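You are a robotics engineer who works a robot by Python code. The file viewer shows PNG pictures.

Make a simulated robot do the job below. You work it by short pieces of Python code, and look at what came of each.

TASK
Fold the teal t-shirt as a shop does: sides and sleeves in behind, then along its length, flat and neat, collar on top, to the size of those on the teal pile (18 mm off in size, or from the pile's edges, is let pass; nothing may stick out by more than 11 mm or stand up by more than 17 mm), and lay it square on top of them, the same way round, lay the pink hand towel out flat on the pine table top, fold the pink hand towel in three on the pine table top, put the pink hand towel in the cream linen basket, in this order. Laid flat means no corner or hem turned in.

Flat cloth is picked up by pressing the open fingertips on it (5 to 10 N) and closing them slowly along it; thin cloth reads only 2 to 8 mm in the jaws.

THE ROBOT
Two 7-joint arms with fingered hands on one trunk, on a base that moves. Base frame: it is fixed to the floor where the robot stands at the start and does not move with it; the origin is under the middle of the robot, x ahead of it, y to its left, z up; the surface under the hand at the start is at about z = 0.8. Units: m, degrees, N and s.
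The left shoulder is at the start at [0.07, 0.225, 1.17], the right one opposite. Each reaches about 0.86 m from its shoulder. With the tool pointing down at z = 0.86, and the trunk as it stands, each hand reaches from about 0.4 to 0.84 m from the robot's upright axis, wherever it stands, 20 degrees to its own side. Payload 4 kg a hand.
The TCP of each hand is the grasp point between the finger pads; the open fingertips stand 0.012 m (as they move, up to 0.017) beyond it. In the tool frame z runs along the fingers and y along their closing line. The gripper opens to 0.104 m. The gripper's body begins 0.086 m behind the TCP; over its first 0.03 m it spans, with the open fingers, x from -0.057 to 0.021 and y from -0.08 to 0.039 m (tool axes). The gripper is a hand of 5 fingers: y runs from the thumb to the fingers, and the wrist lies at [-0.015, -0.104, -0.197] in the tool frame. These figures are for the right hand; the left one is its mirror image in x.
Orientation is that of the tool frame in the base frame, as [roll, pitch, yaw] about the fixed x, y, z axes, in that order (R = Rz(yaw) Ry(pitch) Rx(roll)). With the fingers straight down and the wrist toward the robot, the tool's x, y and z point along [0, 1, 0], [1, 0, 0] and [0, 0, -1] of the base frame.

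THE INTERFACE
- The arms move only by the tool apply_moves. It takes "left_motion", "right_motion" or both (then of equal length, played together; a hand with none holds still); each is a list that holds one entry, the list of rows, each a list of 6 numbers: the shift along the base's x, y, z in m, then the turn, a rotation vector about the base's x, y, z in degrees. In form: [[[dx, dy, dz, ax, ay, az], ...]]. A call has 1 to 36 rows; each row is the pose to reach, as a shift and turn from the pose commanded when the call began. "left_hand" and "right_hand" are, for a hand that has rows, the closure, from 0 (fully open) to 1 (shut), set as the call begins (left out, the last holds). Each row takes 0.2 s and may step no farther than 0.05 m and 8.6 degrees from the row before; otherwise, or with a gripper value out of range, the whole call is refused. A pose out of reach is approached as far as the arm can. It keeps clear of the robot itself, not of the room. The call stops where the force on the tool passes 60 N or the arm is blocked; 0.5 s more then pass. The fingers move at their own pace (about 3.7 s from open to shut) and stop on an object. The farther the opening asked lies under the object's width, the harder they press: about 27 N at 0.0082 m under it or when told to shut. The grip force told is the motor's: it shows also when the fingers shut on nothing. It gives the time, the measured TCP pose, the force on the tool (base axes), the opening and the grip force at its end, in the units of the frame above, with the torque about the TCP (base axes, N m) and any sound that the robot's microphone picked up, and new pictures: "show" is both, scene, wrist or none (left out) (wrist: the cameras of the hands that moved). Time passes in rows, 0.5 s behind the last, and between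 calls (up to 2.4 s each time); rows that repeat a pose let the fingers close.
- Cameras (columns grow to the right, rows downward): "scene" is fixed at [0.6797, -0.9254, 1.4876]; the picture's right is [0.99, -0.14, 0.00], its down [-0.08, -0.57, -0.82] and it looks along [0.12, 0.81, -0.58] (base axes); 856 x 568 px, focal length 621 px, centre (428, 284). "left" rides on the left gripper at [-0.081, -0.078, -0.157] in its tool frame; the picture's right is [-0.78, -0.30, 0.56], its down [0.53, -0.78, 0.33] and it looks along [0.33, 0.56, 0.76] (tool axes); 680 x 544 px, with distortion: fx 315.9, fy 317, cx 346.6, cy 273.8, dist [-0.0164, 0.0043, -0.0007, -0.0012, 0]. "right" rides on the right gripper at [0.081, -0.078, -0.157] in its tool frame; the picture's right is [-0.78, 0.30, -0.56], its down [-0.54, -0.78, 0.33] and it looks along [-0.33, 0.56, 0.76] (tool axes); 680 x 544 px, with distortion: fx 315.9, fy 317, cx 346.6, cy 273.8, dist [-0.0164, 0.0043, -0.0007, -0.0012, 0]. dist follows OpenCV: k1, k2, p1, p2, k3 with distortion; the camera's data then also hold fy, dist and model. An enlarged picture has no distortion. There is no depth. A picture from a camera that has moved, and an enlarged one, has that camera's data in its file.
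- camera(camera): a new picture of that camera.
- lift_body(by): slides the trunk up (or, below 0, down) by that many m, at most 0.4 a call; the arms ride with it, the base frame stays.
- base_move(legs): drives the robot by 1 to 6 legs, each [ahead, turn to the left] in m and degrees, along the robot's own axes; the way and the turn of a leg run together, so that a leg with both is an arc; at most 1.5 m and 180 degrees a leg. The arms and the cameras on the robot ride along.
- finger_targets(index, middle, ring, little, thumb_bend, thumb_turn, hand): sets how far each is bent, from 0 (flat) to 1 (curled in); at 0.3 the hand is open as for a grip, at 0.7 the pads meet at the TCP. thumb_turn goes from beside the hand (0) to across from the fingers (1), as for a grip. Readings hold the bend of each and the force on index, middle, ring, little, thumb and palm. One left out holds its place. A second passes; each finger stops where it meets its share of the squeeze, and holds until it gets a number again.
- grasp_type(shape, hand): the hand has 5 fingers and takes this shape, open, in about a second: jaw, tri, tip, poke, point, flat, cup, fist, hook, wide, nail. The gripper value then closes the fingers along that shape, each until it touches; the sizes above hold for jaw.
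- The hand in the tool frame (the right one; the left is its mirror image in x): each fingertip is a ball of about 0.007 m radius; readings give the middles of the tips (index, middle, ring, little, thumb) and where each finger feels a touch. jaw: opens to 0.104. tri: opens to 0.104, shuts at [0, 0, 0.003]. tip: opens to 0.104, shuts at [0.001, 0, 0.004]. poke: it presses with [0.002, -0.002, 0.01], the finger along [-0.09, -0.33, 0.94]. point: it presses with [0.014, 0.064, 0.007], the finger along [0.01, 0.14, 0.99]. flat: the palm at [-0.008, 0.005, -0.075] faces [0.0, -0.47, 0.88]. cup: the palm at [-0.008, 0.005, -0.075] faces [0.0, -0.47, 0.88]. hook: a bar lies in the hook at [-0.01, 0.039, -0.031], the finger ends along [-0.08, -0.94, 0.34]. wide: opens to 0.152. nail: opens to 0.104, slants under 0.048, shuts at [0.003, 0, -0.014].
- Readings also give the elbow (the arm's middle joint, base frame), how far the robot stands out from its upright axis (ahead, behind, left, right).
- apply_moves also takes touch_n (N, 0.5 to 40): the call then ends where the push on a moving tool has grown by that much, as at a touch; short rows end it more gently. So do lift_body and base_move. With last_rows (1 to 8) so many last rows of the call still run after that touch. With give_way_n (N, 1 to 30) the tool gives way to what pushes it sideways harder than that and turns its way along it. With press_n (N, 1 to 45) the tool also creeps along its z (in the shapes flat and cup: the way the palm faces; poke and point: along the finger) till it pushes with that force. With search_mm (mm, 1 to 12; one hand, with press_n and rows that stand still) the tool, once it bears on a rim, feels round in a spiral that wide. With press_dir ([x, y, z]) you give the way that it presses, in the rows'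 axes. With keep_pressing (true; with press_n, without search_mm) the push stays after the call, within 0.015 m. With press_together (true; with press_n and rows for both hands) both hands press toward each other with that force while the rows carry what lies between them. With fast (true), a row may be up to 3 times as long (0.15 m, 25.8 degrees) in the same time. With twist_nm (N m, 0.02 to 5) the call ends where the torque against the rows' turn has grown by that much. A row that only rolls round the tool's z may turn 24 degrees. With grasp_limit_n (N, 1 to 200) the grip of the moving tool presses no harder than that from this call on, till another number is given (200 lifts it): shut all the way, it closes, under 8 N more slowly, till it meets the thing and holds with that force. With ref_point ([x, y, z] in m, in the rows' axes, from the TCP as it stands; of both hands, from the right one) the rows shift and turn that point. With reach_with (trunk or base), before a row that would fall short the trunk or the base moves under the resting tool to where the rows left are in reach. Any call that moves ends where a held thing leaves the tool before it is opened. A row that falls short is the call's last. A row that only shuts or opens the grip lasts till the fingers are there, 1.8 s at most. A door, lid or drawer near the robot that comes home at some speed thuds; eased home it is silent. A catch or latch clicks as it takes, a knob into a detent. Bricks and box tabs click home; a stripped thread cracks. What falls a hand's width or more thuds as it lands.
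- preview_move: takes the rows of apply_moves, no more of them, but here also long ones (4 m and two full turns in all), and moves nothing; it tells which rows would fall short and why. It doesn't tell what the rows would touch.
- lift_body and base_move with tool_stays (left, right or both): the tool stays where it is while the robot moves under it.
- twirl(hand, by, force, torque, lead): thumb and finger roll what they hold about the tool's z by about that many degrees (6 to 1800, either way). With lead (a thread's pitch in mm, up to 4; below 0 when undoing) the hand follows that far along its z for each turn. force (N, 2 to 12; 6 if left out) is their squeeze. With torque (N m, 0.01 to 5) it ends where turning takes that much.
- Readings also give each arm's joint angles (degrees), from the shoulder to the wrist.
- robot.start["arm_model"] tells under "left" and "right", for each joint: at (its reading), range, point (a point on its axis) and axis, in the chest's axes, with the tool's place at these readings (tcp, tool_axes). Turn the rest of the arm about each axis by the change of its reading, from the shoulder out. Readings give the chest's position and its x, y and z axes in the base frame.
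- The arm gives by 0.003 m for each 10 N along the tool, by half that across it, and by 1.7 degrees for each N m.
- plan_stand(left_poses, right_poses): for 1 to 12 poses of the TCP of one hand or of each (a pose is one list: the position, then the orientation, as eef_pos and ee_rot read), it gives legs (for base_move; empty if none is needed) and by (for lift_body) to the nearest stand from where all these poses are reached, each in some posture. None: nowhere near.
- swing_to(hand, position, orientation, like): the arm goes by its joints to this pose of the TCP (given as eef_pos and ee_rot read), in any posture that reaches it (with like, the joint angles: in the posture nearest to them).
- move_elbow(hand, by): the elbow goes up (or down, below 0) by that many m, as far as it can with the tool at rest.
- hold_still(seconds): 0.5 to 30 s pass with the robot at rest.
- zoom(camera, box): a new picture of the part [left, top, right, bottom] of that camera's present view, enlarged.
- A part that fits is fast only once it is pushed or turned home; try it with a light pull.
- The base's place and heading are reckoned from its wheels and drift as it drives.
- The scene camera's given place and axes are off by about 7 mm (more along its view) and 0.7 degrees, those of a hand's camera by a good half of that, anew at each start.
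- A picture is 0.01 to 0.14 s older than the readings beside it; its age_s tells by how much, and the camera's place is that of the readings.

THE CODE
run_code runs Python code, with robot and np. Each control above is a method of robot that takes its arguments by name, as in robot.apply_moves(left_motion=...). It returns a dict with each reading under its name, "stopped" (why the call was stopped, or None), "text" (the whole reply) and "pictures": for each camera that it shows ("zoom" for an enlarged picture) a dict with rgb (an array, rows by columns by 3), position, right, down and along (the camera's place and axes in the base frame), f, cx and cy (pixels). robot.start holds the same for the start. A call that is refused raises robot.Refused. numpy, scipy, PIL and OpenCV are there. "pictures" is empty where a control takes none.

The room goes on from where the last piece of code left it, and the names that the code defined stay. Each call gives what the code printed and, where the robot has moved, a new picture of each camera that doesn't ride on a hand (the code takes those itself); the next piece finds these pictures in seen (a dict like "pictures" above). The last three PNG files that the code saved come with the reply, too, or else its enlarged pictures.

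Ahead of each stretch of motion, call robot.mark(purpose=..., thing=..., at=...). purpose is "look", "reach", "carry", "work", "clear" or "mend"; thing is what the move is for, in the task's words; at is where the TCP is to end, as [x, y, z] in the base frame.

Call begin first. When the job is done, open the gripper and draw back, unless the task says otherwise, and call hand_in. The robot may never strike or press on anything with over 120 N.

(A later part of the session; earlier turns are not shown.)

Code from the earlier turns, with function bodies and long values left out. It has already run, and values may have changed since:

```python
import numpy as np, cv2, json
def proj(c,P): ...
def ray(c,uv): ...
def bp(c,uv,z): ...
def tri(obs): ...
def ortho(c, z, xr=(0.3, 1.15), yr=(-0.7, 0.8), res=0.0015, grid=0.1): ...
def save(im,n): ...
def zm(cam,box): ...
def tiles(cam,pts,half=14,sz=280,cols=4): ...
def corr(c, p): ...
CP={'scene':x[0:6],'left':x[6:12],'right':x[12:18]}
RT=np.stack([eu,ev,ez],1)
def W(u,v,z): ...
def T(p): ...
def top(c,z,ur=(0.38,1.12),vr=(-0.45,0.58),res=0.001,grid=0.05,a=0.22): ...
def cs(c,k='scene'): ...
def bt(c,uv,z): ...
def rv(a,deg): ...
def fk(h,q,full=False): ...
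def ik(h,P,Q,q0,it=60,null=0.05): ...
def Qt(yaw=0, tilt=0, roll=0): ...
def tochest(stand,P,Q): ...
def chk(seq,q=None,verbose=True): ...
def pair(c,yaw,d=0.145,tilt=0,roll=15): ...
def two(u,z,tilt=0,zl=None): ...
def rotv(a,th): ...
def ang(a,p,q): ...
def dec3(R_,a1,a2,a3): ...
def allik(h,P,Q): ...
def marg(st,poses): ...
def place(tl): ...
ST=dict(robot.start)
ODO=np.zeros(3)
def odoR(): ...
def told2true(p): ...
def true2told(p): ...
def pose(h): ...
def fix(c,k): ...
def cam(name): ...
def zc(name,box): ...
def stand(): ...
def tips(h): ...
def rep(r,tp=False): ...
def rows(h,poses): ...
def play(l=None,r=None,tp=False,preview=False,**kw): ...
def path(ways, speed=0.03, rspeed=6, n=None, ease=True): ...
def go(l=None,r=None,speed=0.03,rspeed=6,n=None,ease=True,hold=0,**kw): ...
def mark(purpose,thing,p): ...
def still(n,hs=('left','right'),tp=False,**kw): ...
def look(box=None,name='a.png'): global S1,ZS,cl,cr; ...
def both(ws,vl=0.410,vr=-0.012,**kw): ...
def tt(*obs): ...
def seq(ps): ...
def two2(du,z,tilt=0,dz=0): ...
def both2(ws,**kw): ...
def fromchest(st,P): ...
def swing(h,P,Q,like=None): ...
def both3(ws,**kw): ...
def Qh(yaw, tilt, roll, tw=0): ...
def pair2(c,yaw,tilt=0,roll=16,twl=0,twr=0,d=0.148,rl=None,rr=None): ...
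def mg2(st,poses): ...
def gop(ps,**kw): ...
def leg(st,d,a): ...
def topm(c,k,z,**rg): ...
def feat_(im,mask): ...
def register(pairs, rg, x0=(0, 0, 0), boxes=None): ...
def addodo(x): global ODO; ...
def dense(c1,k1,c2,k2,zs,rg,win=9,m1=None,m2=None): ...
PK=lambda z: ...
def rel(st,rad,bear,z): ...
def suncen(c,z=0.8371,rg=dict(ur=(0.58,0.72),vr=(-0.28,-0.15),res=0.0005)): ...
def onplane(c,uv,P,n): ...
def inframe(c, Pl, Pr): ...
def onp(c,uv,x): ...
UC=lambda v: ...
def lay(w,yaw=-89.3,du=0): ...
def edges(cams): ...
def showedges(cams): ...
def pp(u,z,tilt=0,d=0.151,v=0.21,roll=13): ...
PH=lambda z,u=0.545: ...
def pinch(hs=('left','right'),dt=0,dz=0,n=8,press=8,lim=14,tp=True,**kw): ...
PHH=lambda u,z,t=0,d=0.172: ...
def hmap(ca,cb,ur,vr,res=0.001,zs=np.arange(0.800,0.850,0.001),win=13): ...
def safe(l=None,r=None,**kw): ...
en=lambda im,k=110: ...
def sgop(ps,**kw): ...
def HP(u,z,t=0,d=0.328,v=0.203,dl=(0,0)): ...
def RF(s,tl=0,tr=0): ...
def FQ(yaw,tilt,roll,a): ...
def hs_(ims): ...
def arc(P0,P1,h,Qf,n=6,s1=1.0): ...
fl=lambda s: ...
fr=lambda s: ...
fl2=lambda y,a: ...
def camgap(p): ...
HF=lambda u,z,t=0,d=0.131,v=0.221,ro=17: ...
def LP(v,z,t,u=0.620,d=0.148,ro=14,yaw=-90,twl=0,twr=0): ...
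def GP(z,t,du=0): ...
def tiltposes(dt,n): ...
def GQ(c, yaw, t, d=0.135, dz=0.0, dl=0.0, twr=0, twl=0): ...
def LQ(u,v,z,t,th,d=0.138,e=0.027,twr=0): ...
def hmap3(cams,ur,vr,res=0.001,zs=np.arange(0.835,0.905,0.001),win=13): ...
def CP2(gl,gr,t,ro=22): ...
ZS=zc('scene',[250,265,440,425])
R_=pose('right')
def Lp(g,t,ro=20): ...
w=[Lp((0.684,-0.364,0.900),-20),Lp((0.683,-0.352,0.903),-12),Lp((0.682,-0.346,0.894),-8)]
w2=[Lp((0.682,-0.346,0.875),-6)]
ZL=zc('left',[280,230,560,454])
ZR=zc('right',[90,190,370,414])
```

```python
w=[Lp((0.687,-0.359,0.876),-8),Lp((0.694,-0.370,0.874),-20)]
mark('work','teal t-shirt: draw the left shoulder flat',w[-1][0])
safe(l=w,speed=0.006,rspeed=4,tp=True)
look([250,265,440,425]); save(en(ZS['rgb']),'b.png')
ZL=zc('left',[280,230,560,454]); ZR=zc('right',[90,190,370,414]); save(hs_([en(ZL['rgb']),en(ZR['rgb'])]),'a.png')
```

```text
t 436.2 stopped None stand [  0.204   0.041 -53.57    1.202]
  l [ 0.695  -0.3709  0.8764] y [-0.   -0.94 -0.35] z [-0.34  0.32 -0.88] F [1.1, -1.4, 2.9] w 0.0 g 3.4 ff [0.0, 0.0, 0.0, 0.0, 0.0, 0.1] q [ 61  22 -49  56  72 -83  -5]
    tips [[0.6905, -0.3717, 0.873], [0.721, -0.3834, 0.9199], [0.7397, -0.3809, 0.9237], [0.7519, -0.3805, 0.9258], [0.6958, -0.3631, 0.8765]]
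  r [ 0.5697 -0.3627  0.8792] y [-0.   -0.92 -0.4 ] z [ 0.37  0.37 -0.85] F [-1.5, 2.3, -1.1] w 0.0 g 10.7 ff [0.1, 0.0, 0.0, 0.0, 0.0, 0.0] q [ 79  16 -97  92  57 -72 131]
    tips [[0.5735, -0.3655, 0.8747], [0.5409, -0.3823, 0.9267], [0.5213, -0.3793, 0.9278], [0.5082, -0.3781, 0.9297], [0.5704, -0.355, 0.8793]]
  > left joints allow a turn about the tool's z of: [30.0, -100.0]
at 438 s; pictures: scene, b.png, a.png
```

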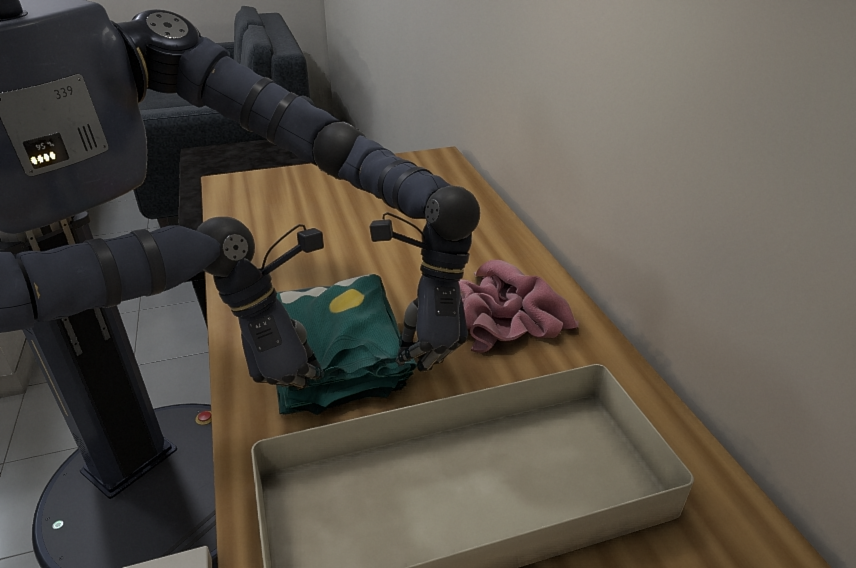

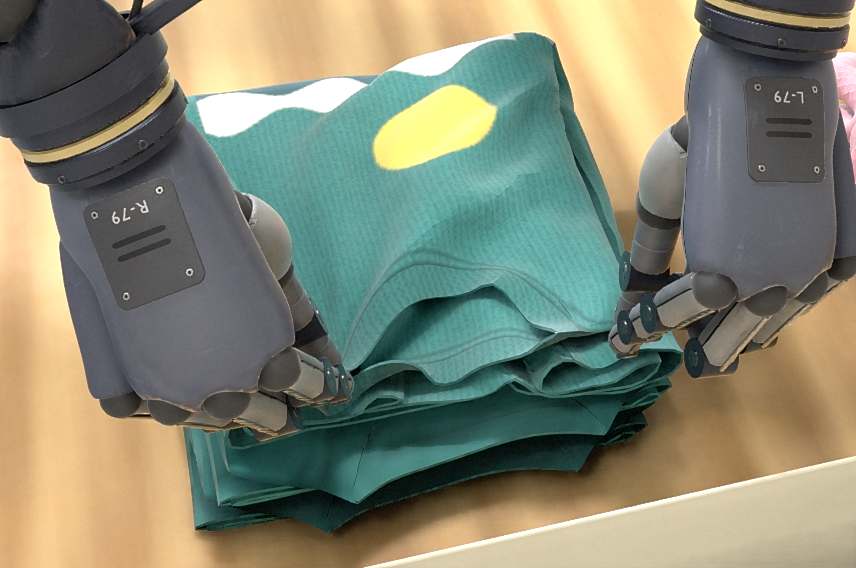

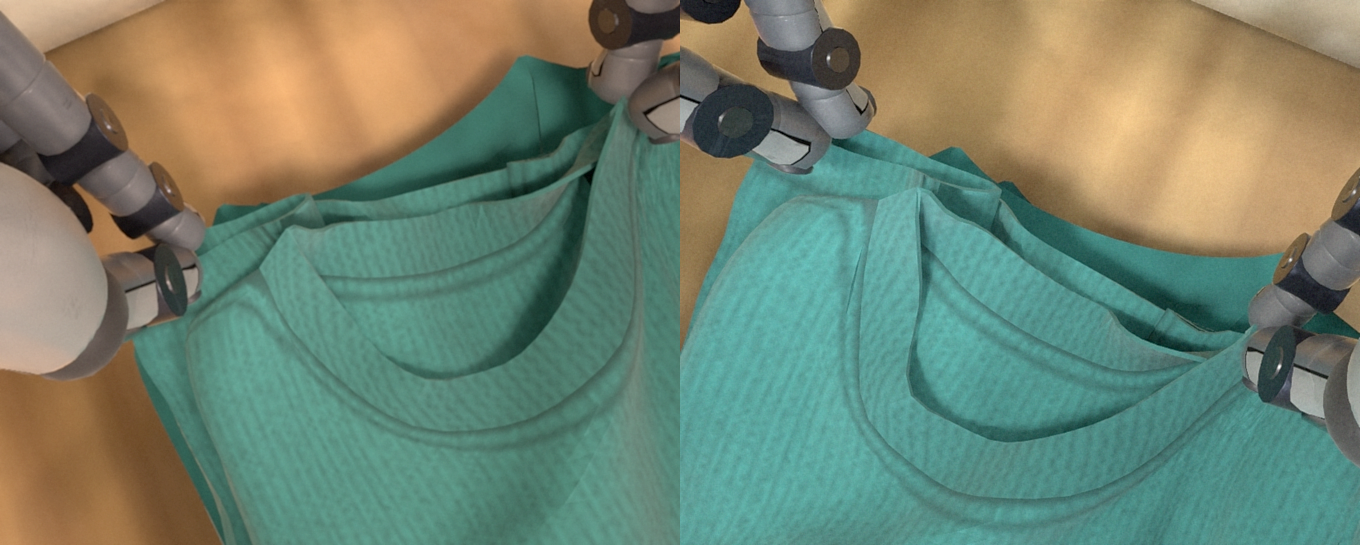

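```python
print('L tip inner'); tt((ZS,(556,333)),(ZR,(238,188)),(ZL,(291,226)))
print('L tip outer'); tt((ZR,(197,200)),(ZL,(260,268)))
print('L shoulder'); tt((ZR,(115,200)),(ZL,(190,320)))
print('collar front kink'); tt((ZS,(494,284)),(ZR,(232,395)),(ZL,(385,360)))
print('collar front mid'); tt((ZS,(415,301)),(ZR,(365,432)),(ZL,(520,355)))
print('back collar kink'); tt((ZS,(395,360)),(ZR,(470,347)),(ZL,(560,190)))
for n,uv in (('fold L top',(535,33)),('fold mid',(380,75)),('fold R',(195,93))):
    print(n,[bt(ZS,uv,z).tolist() for z in (0.86,0.87,0.88)])
```

```text
L tip inner
[ 0.6666 -0.3634  0.8833] [[-0.6, 1.3], [-3.6, -2.8], [3.1, 1.4]]
L tip outer
[ 0.6782 -0.3572  0.872 ] [[0.6, -1.4], [0.7, 1.4]]
L shoulder
[ 0.7008 -0.3505  0.8637] [[2.3, -5.2], [2.4, 5.0]]
collar front kink
[ 0.6529 -0.3211  0.8758] [[5.7, 5.5], [-10.6, -19.7], [33.8, 13.5]]
collar front mid
[ 0.6213 -0.3158  0.8691] [[8.9, 7.3], [-20.0, 9.0], [25.6, -12.0]]
back collar kink
[ 0.6025 -0.3478  0.8728] [[-1.9, 0.5], [-3.0, -1.2], [0.1, -0.1]]
fold L top [[0.7178, -0.1158, 0.86], [0.7147, -0.1303, 0.87], [0.7115, -0.1448, 0.88]]
fold mid [[0.6366, -0.1293, 0.86], [0.6348, -0.1435, 0.87], [0.633, -0.1578, 0.88]]
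fold R [[0.5486, -0.118, 0.86], [0.5482, -0.1324, 0.87], [0.5477, -0.1469, 0.88]]
at 438 s; pictures: none, as the robot has not moved
```

```python
def Rp(g,t,ro=22):
    Q=Qh(-90,t,-ro); return (np.array(g)-Q@np.array([0,0,0.003]),Q)
mark('work','teal t-shirt: lay the collar tip down',(0.57,-0.366,0.872))
safe(r=[Rp((0.572,-0.366,0.869),-34)],n=4)
mark('clear','teal t-shirt',(0.56,-0.37,0.95))
play(r=[pose('right')]*1,right_hand=0.86)
safe(r=[Rp((0.572,-0.380,0.868),-34),Rp((0.572,-0.394,0.872),-32),Rp((0.566,-0.392,0.905),-24),Rp((0.55,-0.34,0.95),-8)],
     l=[Lp((0.695,-0.372,0.884),-20),Lp((0.697,-0.372,0.896),-19),Lp((0.70,-0.366,0.92),-15),Lp((0.705,-0.33,0.95),-5)],speed=0.015,tp=True)
look([250,265,440,425]); save(en(ZS['rgb']),'b.png')
```

```text
t 439.2 stopped None stand [  0.204   0.041 -53.57    1.202]
  l [ 0.695  -0.371   0.8765] y [ 0.   -0.94 -0.34] z [-0.34  0.32 -0.88] F [0.9, -1.1, 3.0] w 0.0 g 2.9 ff [0.1, 0.0, 0.1, 0.1, 0.0, 0.0] q [ 61  22 -49  56  72 -83  -5]
  r [ 0.5704 -0.3679  0.8716] y [ 0.   -0.83 -0.56] z [ 0.37  0.52 -0.77] F [-2.2, 0.6, -1.2] w 0.0 g 9.9 ff [0.1, 0.1, 0.0, 0.0, 0.1, 0.0] q [ 76  18 -93  87  67 -67 122]
  > right joints allow a turn about the tool's z of: [90.0, -170.0]
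t 440.6 stopped None stand [  0.204   0.041 -53.57    1.202]
  l [ 0.6951 -0.371   0.8764] y [ 0.   -0.94 -0.34] z [-0.34  0.32 -0.88] F [0.9, -1.1, 3.0] w 0.0 g 3.0 ff [0.0, 0.0, 0.0, 0.0, 0.0, 0.0] q [ 61  22 -49  56  72 -83  -5]
  r [ 0.5707 -0.3681  0.8714] y [ 0.   -0.83 -0.56] z [ 0.37  0.52 -0.77] F [-2.4, 0.3, -1.3] w 0.0157 g 0.0 ff [0.0, 0.1, 0.0, 0.1, 0.2, 0.0] q [ 76  18 -93  87  67 -67 122]
  > right joints allow a turn about the tool's z of: [90.0, -170.0]
t 443.3 stopped None stand [  0.204   0.041 -53.57    1.203]
  l [ 0.7056 -0.3301  0.9531] y [ 0.   -1.   -0.09] z [-0.34  0.08 -0.94] F [1.6, -1.9, -0.6] w 0.0 g 3.4 ff [0.0, 0.0, 0.0, 0.1, 0.0, 0.0] q [ 53  37 -39  82  78 -79  -2]
    tips [[0.7002, -0.3323, 0.9504], [0.732, -0.3296, 0.9999], [0.7493, -0.3276, 1.0015], [0.7618, -0.3277, 1.0035], [0.7061, -0.3217, 0.9509]]
  r [ 0.5489 -0.34    0.9526] y [ 0.   -0.99 -0.14] z [ 0.38  0.13 -0.92] F [0.0, 0.2, -1.5] w 0.0157 g 0.2 ff [0.0, 0.0, 0.1, 0.0, 0.1, 0.0] q [ 88  13 -98 107  50 -88 142]
    tips [[0.5499, -0.3538, 0.9476], [0.5238, -0.3423, 0.9924], [0.5042, -0.3391, 0.9945], [0.4916, -0.3386, 0.9971], [0.5499, -0.3244, 0.9515]]
  > left joints allow a turn about the tool's z of: [70.0, -150.0]
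  > right joints allow a turn about the tool's z of: [60.0, -360.0]
at 443 s; pictures: scene, a.png, b.png
```

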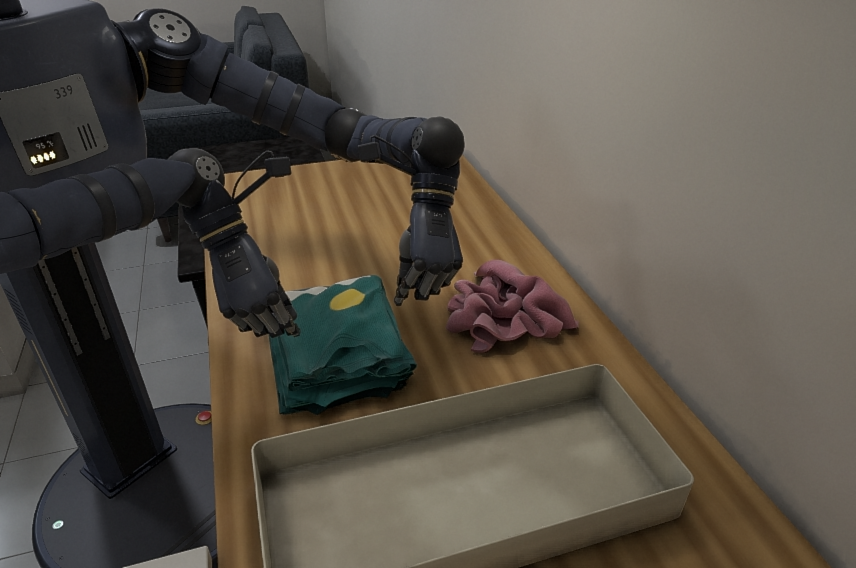

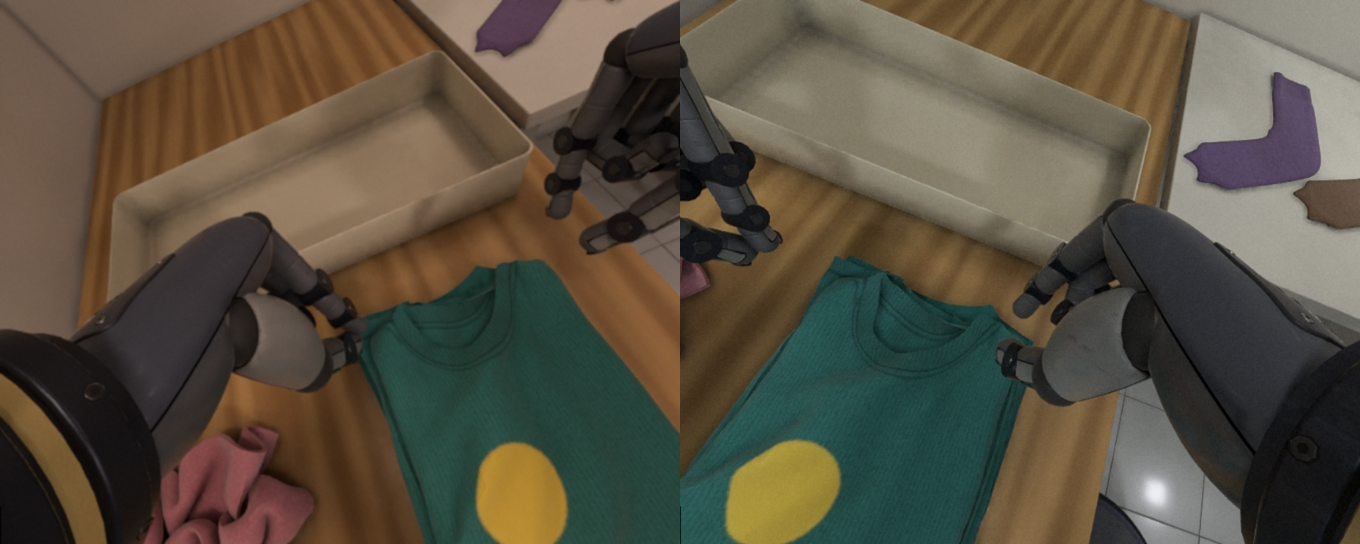

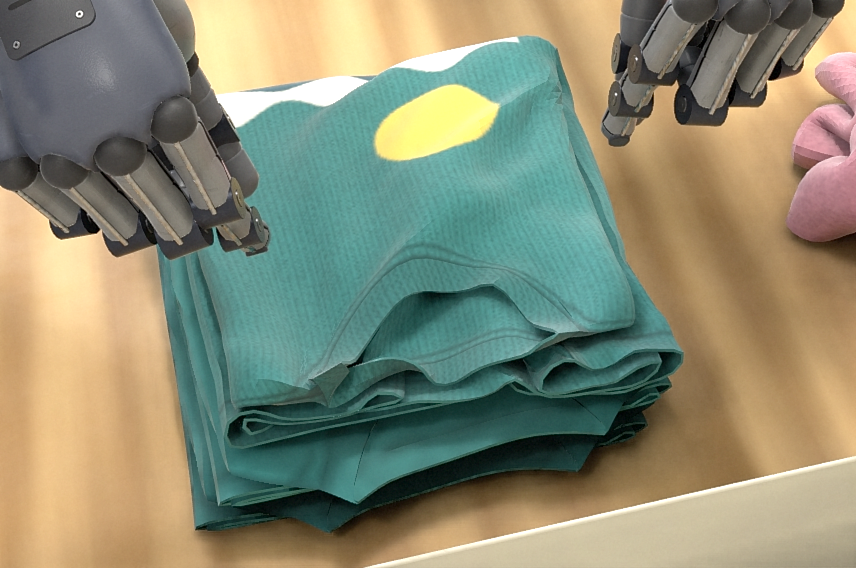

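```python
def FL(h,c,yaw,t=27,ro=0):
    # c: where the middle of the flat fingers (underside) is to be
    Q=Qt(yaw,t,ro); s=1 if h=='right' else -1
    return (np.array(c,float)-Q@np.array([-0.015*s,0.070,-0.033]),Q)
st=stand()
for v in (-0.17,-0.25,-0.335):
    for a in (15,20,30):
        p={'left':FL('left',(0.677,v,0.856),-90-a),'right':FL('right',(0.574,v,0.856),-90+a)}
        print(v,a,round(camgap(p),3),mg2(st,p),np.round(p['left'][0],3),np.round(p['right'][0],3))
```

```text
-0.17 15 0.015 [39, -5] [ 0.675 -0.12   0.795] [ 0.576 -0.12   0.795]
-0.17 20 0.051 [43, -1] [ 0.679 -0.12   0.795] [ 0.572 -0.12   0.795]
-0.17 30 0.125 [51, -1] [ 0.688 -0.121  0.795] [ 0.563 -0.121  0.795]
-0.25 15 0.015 [44, -1] [ 0.675 -0.2    0.795] [ 0.576 -0.2    0.795]
-0.25 20 0.051 [48, 3] [ 0.679 -0.2    0.795] [ 0.572 -0.2    0.795]
-0.25 30 0.125 [55, 15] [ 0.688 -0.201  0.795] [ 0.563 -0.201  0.795]
-0.335 15 0.015 [53, 12] [ 0.675 -0.285  0.795] [ 0.576 -0.285  0.795]
-0.335 20 0.051 [57, 16] [ 0.679 -0.285  0.795] [ 0.572 -0.285  0.795]
-0.335 30 0.125 [59, 23] [ 0.688 -0.286  0.795] [ 0.563 -0.286  0.795]
at 443 s; pictures: none, as the robot has not moved
```

```python
st=stand()
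for back in (0,0.06,0.1):
  for dz in (0,0.08):
    s2=np.array(st,float); s2[0]-=back*np.cos(np.radians(st[2])); s2[1]-=back*np.sin(np.radians(st[2])); s2[3]+=dz
    o=[]
    for v in (-0.16,-0.25,-0.335):
        p={'left':FL('left',(0.677,v,0.856),-90-25),'right':FL('right',(0.574,v,0.856),-90+25)}
        o.append(mg2(s2,p))
    print(back,dz,np.round(s2,3),o)
```

```text
0 0 [  0.204   0.041 -53.57    1.203] [[46, -1], [52, 11], [62, 19]]
0 0.08 [  0.204   0.041 -53.57    1.283] [[54, -1], [58, 10], [52, 18]]
0.06 0 [  0.168   0.089 -53.57    1.203] [[55, -1], [59, 11], [51, 19]]
0.06 0.08 [  0.168   0.089 -53.57    1.283] [[52, -1], [48, 8], [33, 15]]
0.1 0 [  0.144   0.121 -53.57    1.203] [[53, -1], [54, 10], [38, 17]]
0.1 0.08 [  0.144   0.121 -53.57    1.283] [[49, -3], [36, 1], [10, 12]]
at 443 s; pictures: none, as the robot has not moved
```

```python
mark('reach','teal t-shirt: pat it flat',(0.68,-0.12,0.85))
r=rep(robot.grasp_type(shape='flat',hand='left'))
print(ST['left_fingertips']); print([ (k,ST[k]) for k in ST if k.startswith('left_')])
look([250,165,500,425]); save(en(ZS['rgb']),'b.png')
```

```text
t 444.2 stopped None stand [  0.204   0.041 -53.57    1.203]
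  l [ 0.7059 -0.3303  0.9528] y [ 0.   -1.   -0.09] z [-0.34  0.08 -0.94] F [1.9, -2.2, -0.4] w 0.0 g 0.0 ff [0.2, 0.0, 0.0, 0.1, 0.0, 0.0] q [ 53  37 -39  81  78 -79  -2]
  r [ 0.5491 -0.3401  0.9524] y [ 0.   -0.99 -0.14] z [ 0.38  0.14 -0.92] F [0.2, 0.3, -1.6] w 0.0157 g 0.1 ff [0.0, 0.1, 0.0, 0.1, 0.1, 0.0] q [ 88  13 -98 107  51 -88 142]
[[-0.0119, 0.0966, -0.0241], [0.011, 0.0987, -0.0134], [0.0329, 0.0927, -0.0192], [0.0542, 0.0677, -0.0283], [-0.0435, 0.0503, -0.0444]]
[('left_eef_pos', [0.7542, -0.2055, 0.9528]), ('left_ee_rot', [-174.7, 19.9, 11.2]), ('left_force', [1.9, -2.2, -0.4]), ('left_moment', [0.33, 0.24, -0.33]), ('left_width', 0.0), ('left_grasp_force', 0.0), ('left_shape', 'flat'), ('left_bend', [0.0, 0.06, 0.04, 0.14, 0.78, 0.52]), ('left_finger forces', [0.2, 0.0, 0.0, 0.1, 0.0, 0.0]), ('left_fingertips', [[-0.0119, 0.0966, -0.0241], [0.011, 0.0987, -0.0134], [0.0329, 0.0927, -0.0192], [0.0542, 0.0677, -0.0283], [-0.0435, 0.0503, -0.0444]]), ('left_joint angles', [53.1, 36.9, -38.6, 81.3, 77.7, -79.1, -2.0]), ('left_elbow', [0.7, 0.168, 1.052]), ('left_mean force', [1.07, -1.11, 2.97]), ('left_touch', [None, None, None, None, [0.0059, -0.0332, 0.0112]])]
at 444 s; pictures: scene, a.png, b.png
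```

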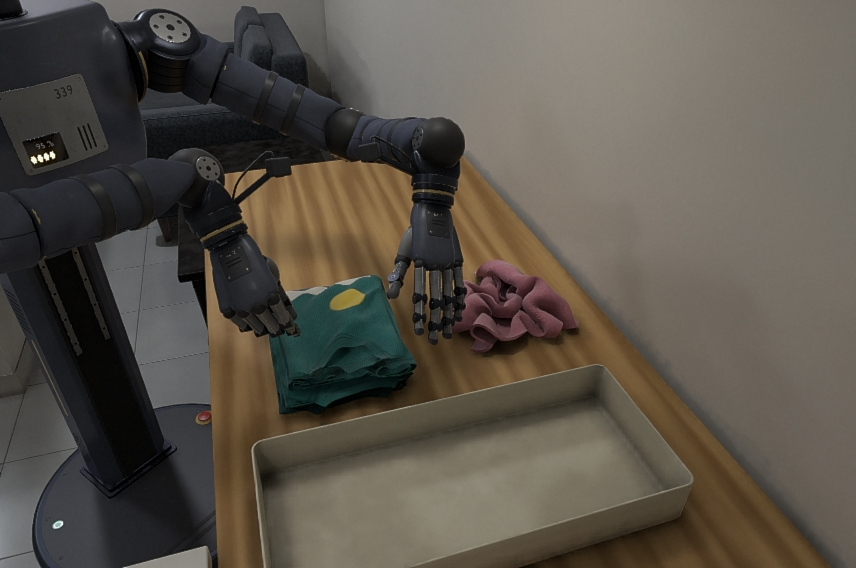

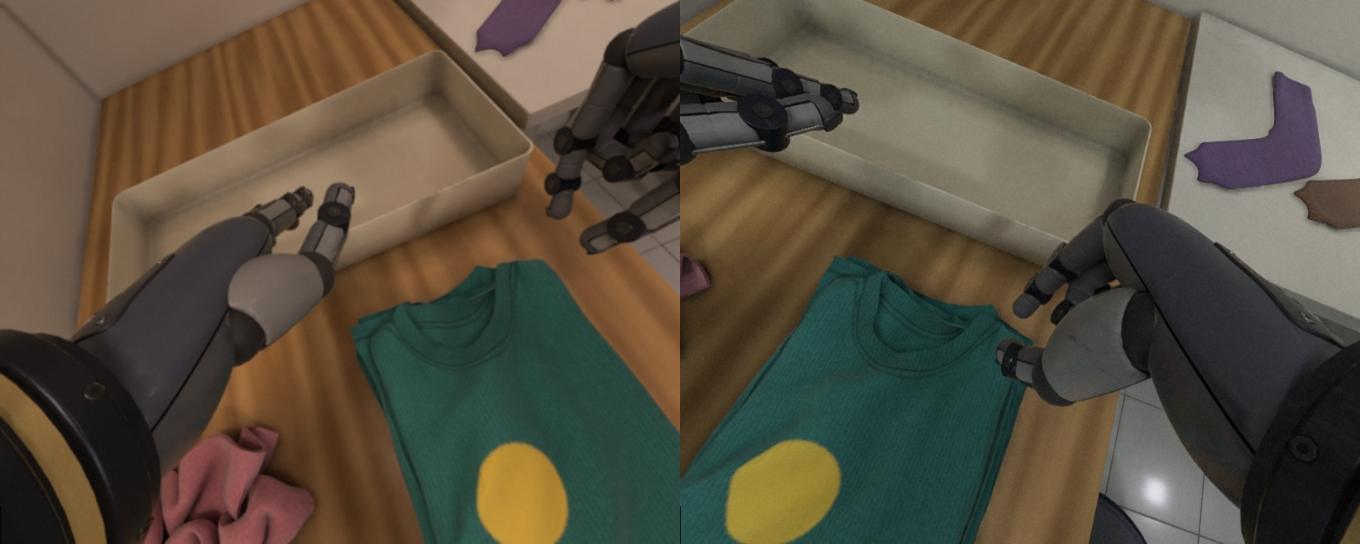

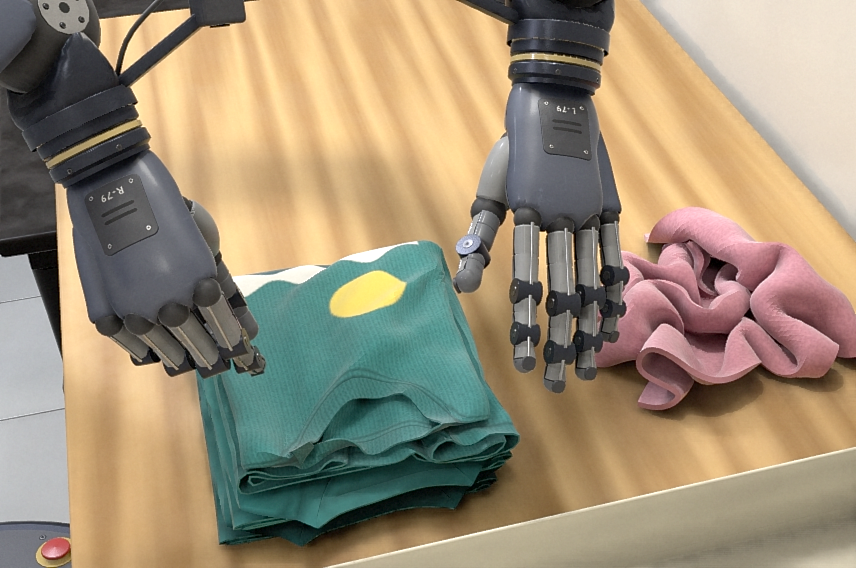

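```python
def FLp(u,v,z,yaw=-90,t=28,ro=0,h='left'):
    # (u,v): under the middle fingertip; z: its underside
    Q=Qt(yaw,t,ro); s=1 if h=='left' else -1
    return (np.array([u,v,z+0.007])-Q@np.array([0.011*s,0.0987,-0.0134]),Q)
st=stand()
Robs=(np.array([0.45,-0.37,0.96]),Qt(-5,10,0))
for u in (0.675,0.575):
  for v in (-0.205,-0.29,-0.375):
    print(u,v,mg2(st,{'left':FLp(u,v,0.853),'right':Robs}),round(camgap({'left':FLp(u,v,0.853),'right':Robs}),3))
for yaw,t in ((-30,10),(-45,0),(-20,0),(0,0)):
    Rb=(np.array([0.45,-0.39,0.97]),Qt(yaw,t,0)); print(yaw,t,mg2(st,{'left':FLp(0.575,-0.375,0.853),'right':Rb}),np.round(Rb[0]+Rb[1]@[0.081,-0.078,-0.157],3))
```

```text
0.675 -0.205 [29, 21] 0.425
0.675 -0.29 [34, 21] 0.371
0.675 -0.375 [43, 21] 0.329
0.575 -0.205 [17, 21] 0.381
0.575 -0.29 [22, 21] 0.318
0.575 -0.375 [31, 21] 0.269
-30 10 [31, 17] [ 0.4   -0.268  1.111]
-45 0 [31, 23] [ 0.452 -0.278  1.127]
-20 0 [31, 25] [ 0.404 -0.287  1.127]
0 0 [31, 30] [ 0.372 -0.309  1.127]
at 444 s; pictures: none, as the robot has not moved
```

```python
Robs=(np.array([0.44,-0.36,0.97]),Qt(-25,5,0))
mark('work','teal t-shirt: pat it flat',FLp(0.672,-0.205,0.853)[0])
safe(l=[FLp(0.69,-0.30,0.965,t=12,ro=8),FLp(0.675,-0.215,0.92,t=26),FLp(0.672,-0.198,0.885)],
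     r=[(np.array([0.49,-0.35,0.965]),Qt(-62,0,-12)),(np.array([0.45,-0.358,0.97]),Qt(-33,3,-3)),Robs],speed=0.03,tp=True)
look([250,165,500,425]); save(en(ZS['rgb']),'b.png')
```

```text
t 447.6 stopped None stand [  0.204   0.041 -53.57    1.201]
  l [ 0.6605 -0.1172  0.8338] y [-0.   -0.88  0.47] z [-0.   -0.47 -0.88] F [1.5, -1.6, 0.1] w 0.096 g 0.2 ff [0.0, 0.1, 0.1, 0.0, 0.0, 0.1] q [-36  74  -7 121  40   3  12]
    tips [[0.6486, -0.1909, 0.9008], [0.6711, -0.2011, 0.9008], [0.6924, -0.1923, 0.8961], [0.7157, -0.1677, 0.9011], [0.6208, -0.1451, 0.9012]]
  r [ 0.4398 -0.3596  0.9705] y [ 0.9  -0.42  0.09] z [ 0.08 -0.04 -1.  ] F [0.2, 0.6, 0.6] w 0.0157 g 0.0 ff [0.0, 0.0, 0.1, 0.0, 0.1, 0.0] q [ 102   38 -112  129   44  -58   80]
    tips [[0.4529, -0.366, 0.9687], [0.4295, -0.3636, 1.0163], [0.4182, -0.3776, 1.0249], [0.4122, -0.3866, 1.0319], [0.4262, -0.3535, 0.9657]]
  > left joints allow a turn about the tool's z of: [250.0, -80.0]
  > right joints allow a turn about the tool's z of: [110.0, -30.0]
at 448 s; pictures: scene, a.png, b.png
```

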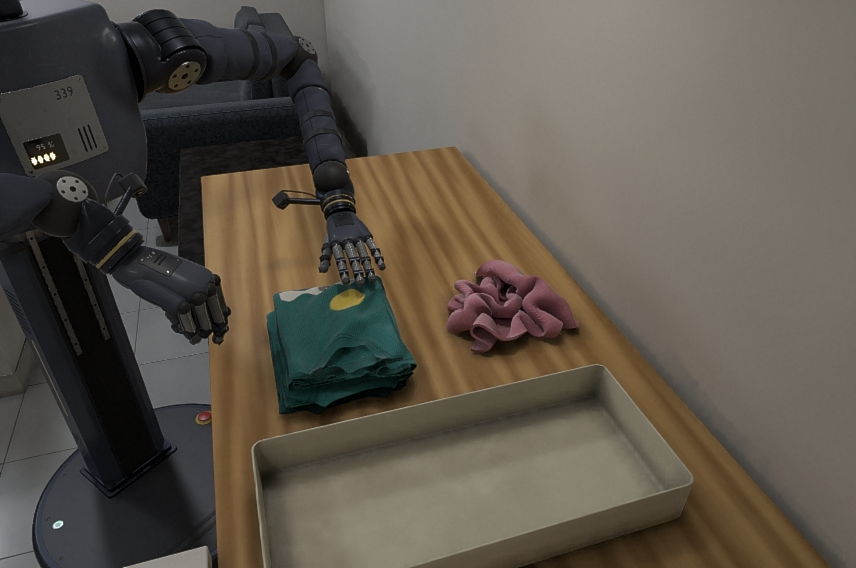

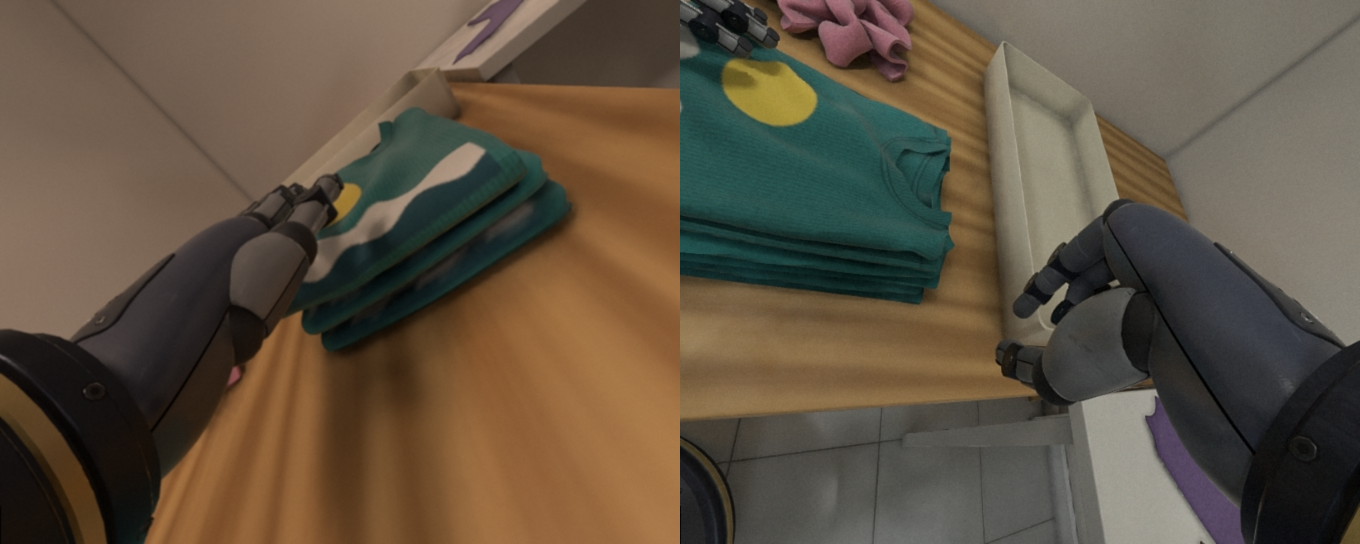

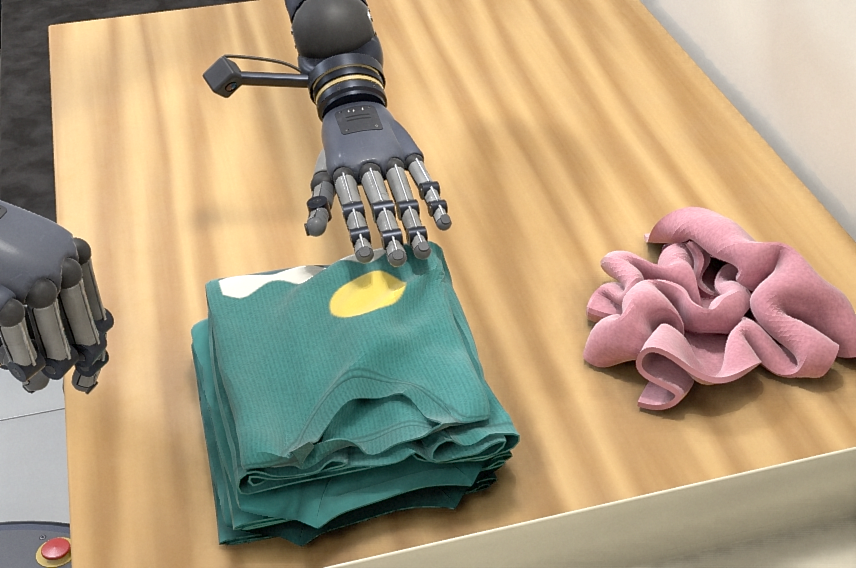

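```python
print(ST['left_fingertips'])
ZL=zc('left',[270,90,610,362]); ZR=zc('right',[0,20,340,292]); save(hs_([en(ZL['rgb']),en(ZR['rgb'])]),'a.png')
def vplane(c,v=None,u=None,ar=(0.48,0.76),zr=(0.79,0.92),res=0.0003,flip=False):
    a=np.arange(ar[0],ar[1],res); a=a[::-1] if flip else a; zs=np.arange(zr[1],zr[0],-res)
    Z,A=np.meshgrid(zs,a,indexing='ij')
    P=(np.stack([A,np.full_like(A,v),Z],-1) if v is not None else np.stack([np.full_like(A,u),A,Z],-1))@RT.T
    uv=proj(c,P).astype(np.float32); im=np.ascontiguousarray(en(cv2.remap(c['rgb'],uv[...,0],uv[...,1],cv2.INTER_CUBIC)))
    o=im.copy()
    for z in np.arange(np.ceil(zr[0]/0.01)*0.01,zr[1],0.01):
        r=int(round((zr[1]-z)/res)); cv2.line(o,(0,r),(im.shape[1],r),(255,255,255),1)
    g=np.arange(np.ceil(ar[0]/0.05)*0.05,ar[1],0.05)
    for x in g: q=int(np.argmin(abs(a-x))); cv2.line(o,(q,0),(q,im.shape[0]),(255,255,255),1)
    im=cv2.addWeighted(o,0.25,im,0.75,0)
    for z in np.arange(np.ceil(zr[0]/0.01)*0.01,zr[1],0.01): cv2.putText(im,'%.2f'%z,(2,int(round((zr[1]-z)/res))-2),0,0.4,(255,255,0),1)
    for x in g: cv2.putText(im,'%.2f'%x,(int(np.argmin(abs(a-x)))+2,12),0,0.4,(255,255,0),1)
    return im
save(vplane(ZL,v=-0.13,flip=True),'b.png')
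```

```text
[[-0.0116, 0.0966, -0.0247], [0.011, 0.1055, -0.02], [0.0322, 0.0954, -0.02], [0.0554, 0.0759, -0.036], [-0.0396, 0.0564, -0.0464]]
at 448 s; pictures: a.png, b.png
```

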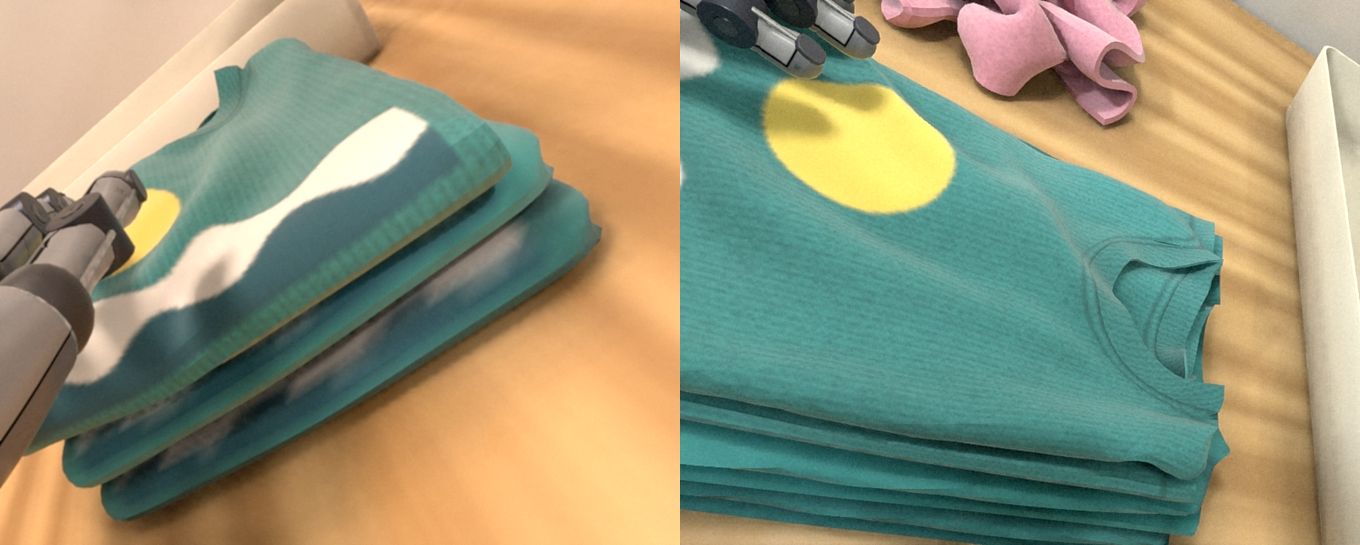

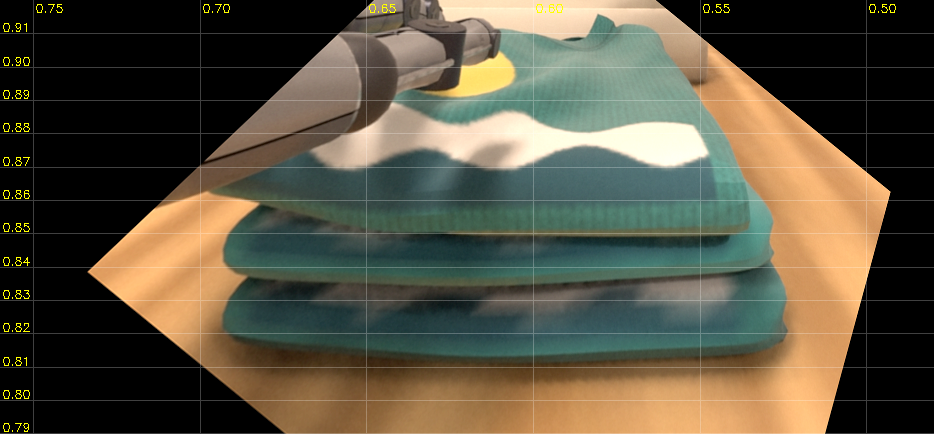

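```python
ZS=zc('scene',[255,262,405,362]); save(en(ZS['rgb']),'a.png')
print(T(ZL['position']),T(ZS['position']))
```

```text
[0.58078449 0.02924211 0.93886089] [ 0.52225739 -1.01930394  1.48310101]
at 448 s; pictures: a.png
```

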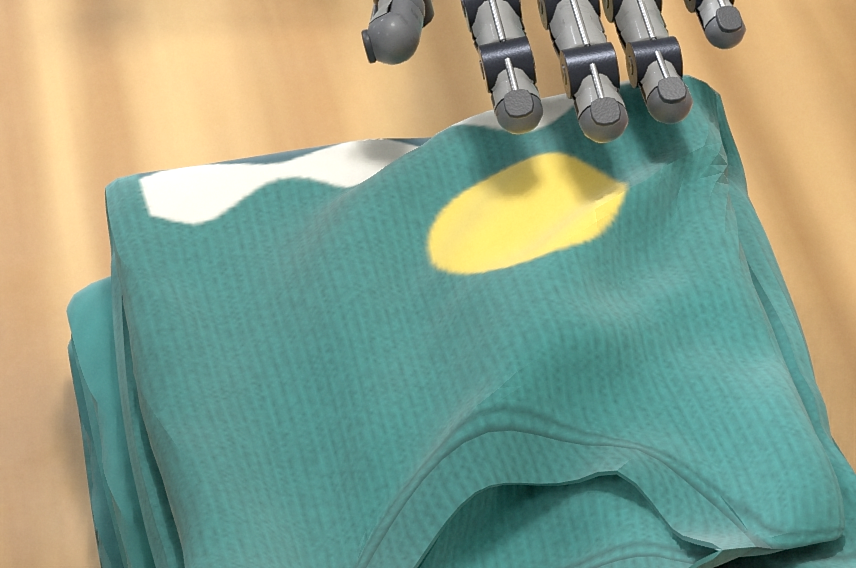

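```python
print('white near-front corner'); tt((ZS,(152,217)),(ZL,(393,108)))
print('white near-back corner'); tt((ZS,(141,178)),(ZL,(429,123)))
print('shirt near corner'); tt((ZS,(106,190)),(ZL,(490,124)))
print('pile top near corner'); tt((ZS,(68,312)),(ZL,(537,140)))
print('pile top near corner'); tt((ZS,(72,298)),(ZL,(543,160)))
print('R tip'); Z2=zc('scene',[250,265,440,425]); tt((Z2,(346,364)),(ZL,(216,70)),(ZR,(543,386)))
for z in (0.803,0.808): print([bt(ZL,uv,z).tolist() for uv in ((120,519),(350,390),(590,250))])
```

```text
white near-front corner
[ 0.5475 -0.1608  0.8713] [[-2.7, -0.0], [-2.3, 2.0]]
white near-back corner
[ 0.5465 -0.1385  0.8701] [[-3.9, -0.2], [-3.9, 3.3]]
shirt near corner
[ 0.5363 -0.1317  0.8633] [[-3.3, -0.3], [-3.5, 3.1]]
pile top near corner
[ 0.5201 -0.1562  0.8392] [[-1.0, -0.1], [-0.9, 0.8]]
pile top near corner
[ 0.5227 -0.1479  0.8375] [[1.9, 0.2], [1.9, -1.5]]
R tip
[ 0.5805 -0.3562  0.8826] [[-5.7, 3.1], [-1.4, 1.7], [0.0, -3.3]]
[[0.7079, -0.1536, 0.803], [0.6033, -0.1489, 0.803], [0.5224, -0.1476, 0.803]]
[[0.7032, -0.1469, 0.808], [0.6025, -0.1424, 0.808], [0.5245, -0.141, 0.808]]
at 448 s; pictures: 870_zoom.png
```

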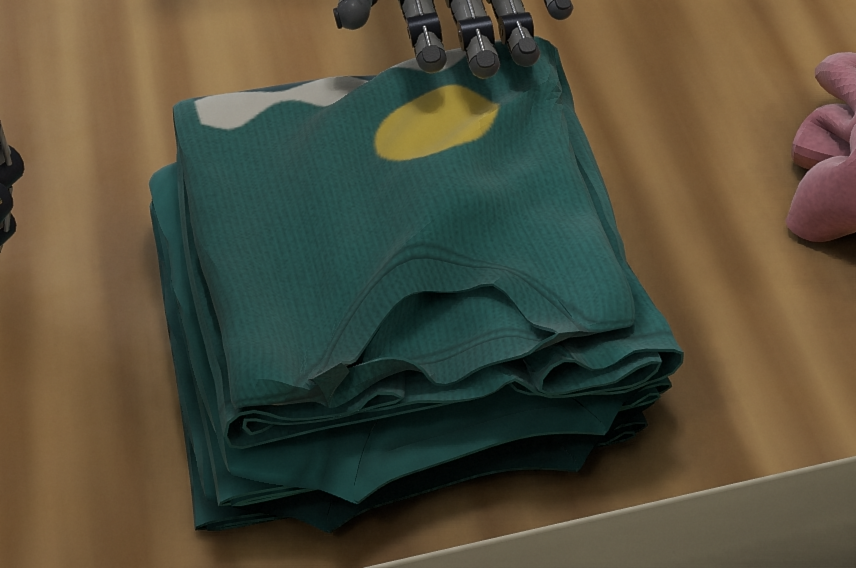

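```python
for t,uv in zip(tips('left'),((518,112),(603,120),(668,103),(724,28),(397,42))):
    print(np.round(t,4),np.round(proj(ZS,RT@t),0),uv,bt(ZS,uv,t[2])-np.round(t,4))
print('thumb in ZL',np.round(proj(ZL,RT@tips('left')[4]),0))
for z in (0.83,0.836,0.842): print(z,bt(ZS,(105,279),z),bt(ZS,(68,312),z))
print(ODO)
```

```text
[ 0.6486 -0.1909  0.9008] [506. 132.] (518, 112) [0.0053 0.0088 0.    ]
[ 0.6711 -0.2011  0.9008] [591. 138.] (603, 120) [0.0053 0.0078 0.    ]
[ 0.6924 -0.1923  0.8961] [657. 122.] (668, 103) [0.0054 0.0087 0.    ]
[ 0.7157 -0.1677  0.9011] [714.  50.] (724, 28) [0.0058 0.0105 0.    ]
[ 0.6208 -0.1451  0.9012] [382.  61.] (397, 42) [0.0061 0.0089 0.    ]
thumb in ZL [125. 207.]
0.83 [ 0.5327 -0.1309  0.83  ] [ 0.5203 -0.144   0.83  ]
0.836 [ 0.5326 -0.139   0.836 ] [ 0.5203 -0.1521  0.836 ]
0.842 [ 0.5325 -0.1472  0.842 ] [ 0.5204 -0.1601  0.842 ]
[-0.00536309 -0.00604739  0.21047346]
at 448 s; pictures: none, as the robot has not moved
```

```python
Z3=zc('scene',[165,285,265,352]); im=en(Z3['rgb']).copy()
for t in tips('right'):
    q=proj(Z3,RT@t); cv2.circle(im,(int(q[0]),int(q[1])),int(0.007*Z3['f']/np.linalg.norm(RT@t-Z3['position'])),(255,0,0),1)
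Z4=zc('scene',[305,235,405,302]); im2=en(Z4['rgb']).copy()
for t in tips('left'):
    q=proj(Z4,RT@t); cv2.circle(im2,(int(q[0]),int(q[1])),int(0.007*Z4['f']/np.linalg.norm(RT@t-Z4['position'])),(255,0,0),1)
save(hs_([im,im2]),'a.png'); print(CP)
```

```text
{'scene': array([ 0.00239901, -0.00004699,  0.00786349,  0.00470956,  0.00405174,
       -0.00714354]), 'left': array([-0.00172502,  0.00064916, -0.00412833,  0.00035283, -0.00511823,
        0.00033167]), 'right': array([ 0.0006062 ,  0.00147221,  0.00477878, -0.00780246,  0.00229492,
        0.00048046])}
at 448 s; pictures: a.png
```

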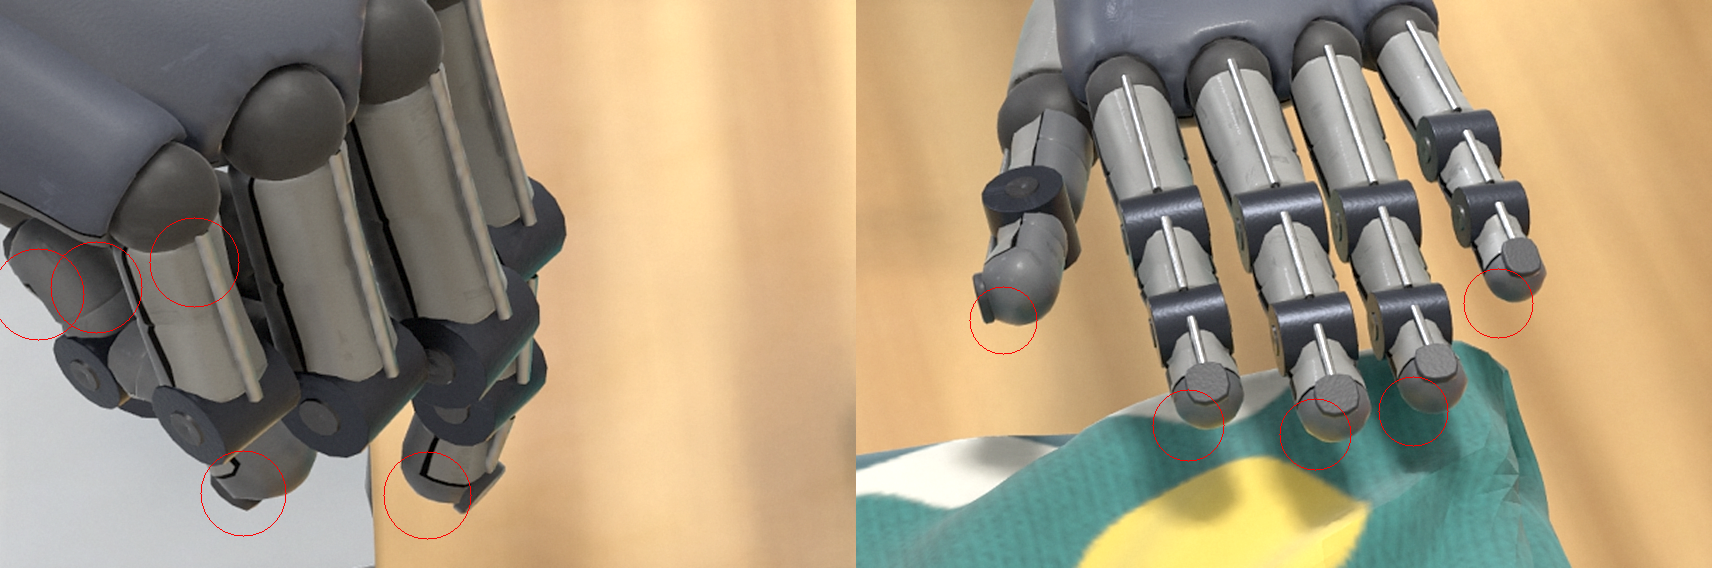

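```python
addodo([0.004,0.009,0])
ZL=zc('left',[270,90,610,362]); ZR=zc('right',[0,20,340,292]); cl,cr=cam('left'),cam('right')
print('white near-front corner'); tt((ZS,(152,217)),(ZL,(393,108)))
print('white near-back corner'); tt((ZS,(141,178)),(ZL,(429,123)))
print('shirt near corner'); tt((ZS,(106,190)),(ZL,(490,124)))
print('pile top near corner'); tt((ZS,(68,312)),(ZL,(537,140)))
print('R tip'); tt((Z2,(346,364)),(ZL,(216,70)),(ZR,(543,386)))
ZR2=zc('right',[170,110,320,320]); save(hs_([en(ZR2['rgb']),en(Z2['rgb'])]),'a.png'); print(ZR2['rgb'].shape)
```

```text
ODO [-0.00136309  0.00295261  0.21047346]
white near-front corner
[ 0.549  -0.1583  0.8691] [[2.2, 0.0], [1.9, -1.6]]
white near-back corner
[ 0.5479 -0.1356  0.8678] [[0.7, 0.0], [0.7, -0.6]]
shirt near corner
[ 0.5375 -0.1286  0.8607] [[0.7, 0.1], [0.8, -0.7]]
pile top near corner
[ 0.5211 -0.1529  0.8363] [[2.8, 0.3], [2.6, -2.2]]
R tip
[ 0.5836 -0.3498  0.8806] [[-0.1, -5.3], [1.4, 3.1], [3.3, 1.8]]
(545, 680, 3)
at 448 s; pictures: a.png
```

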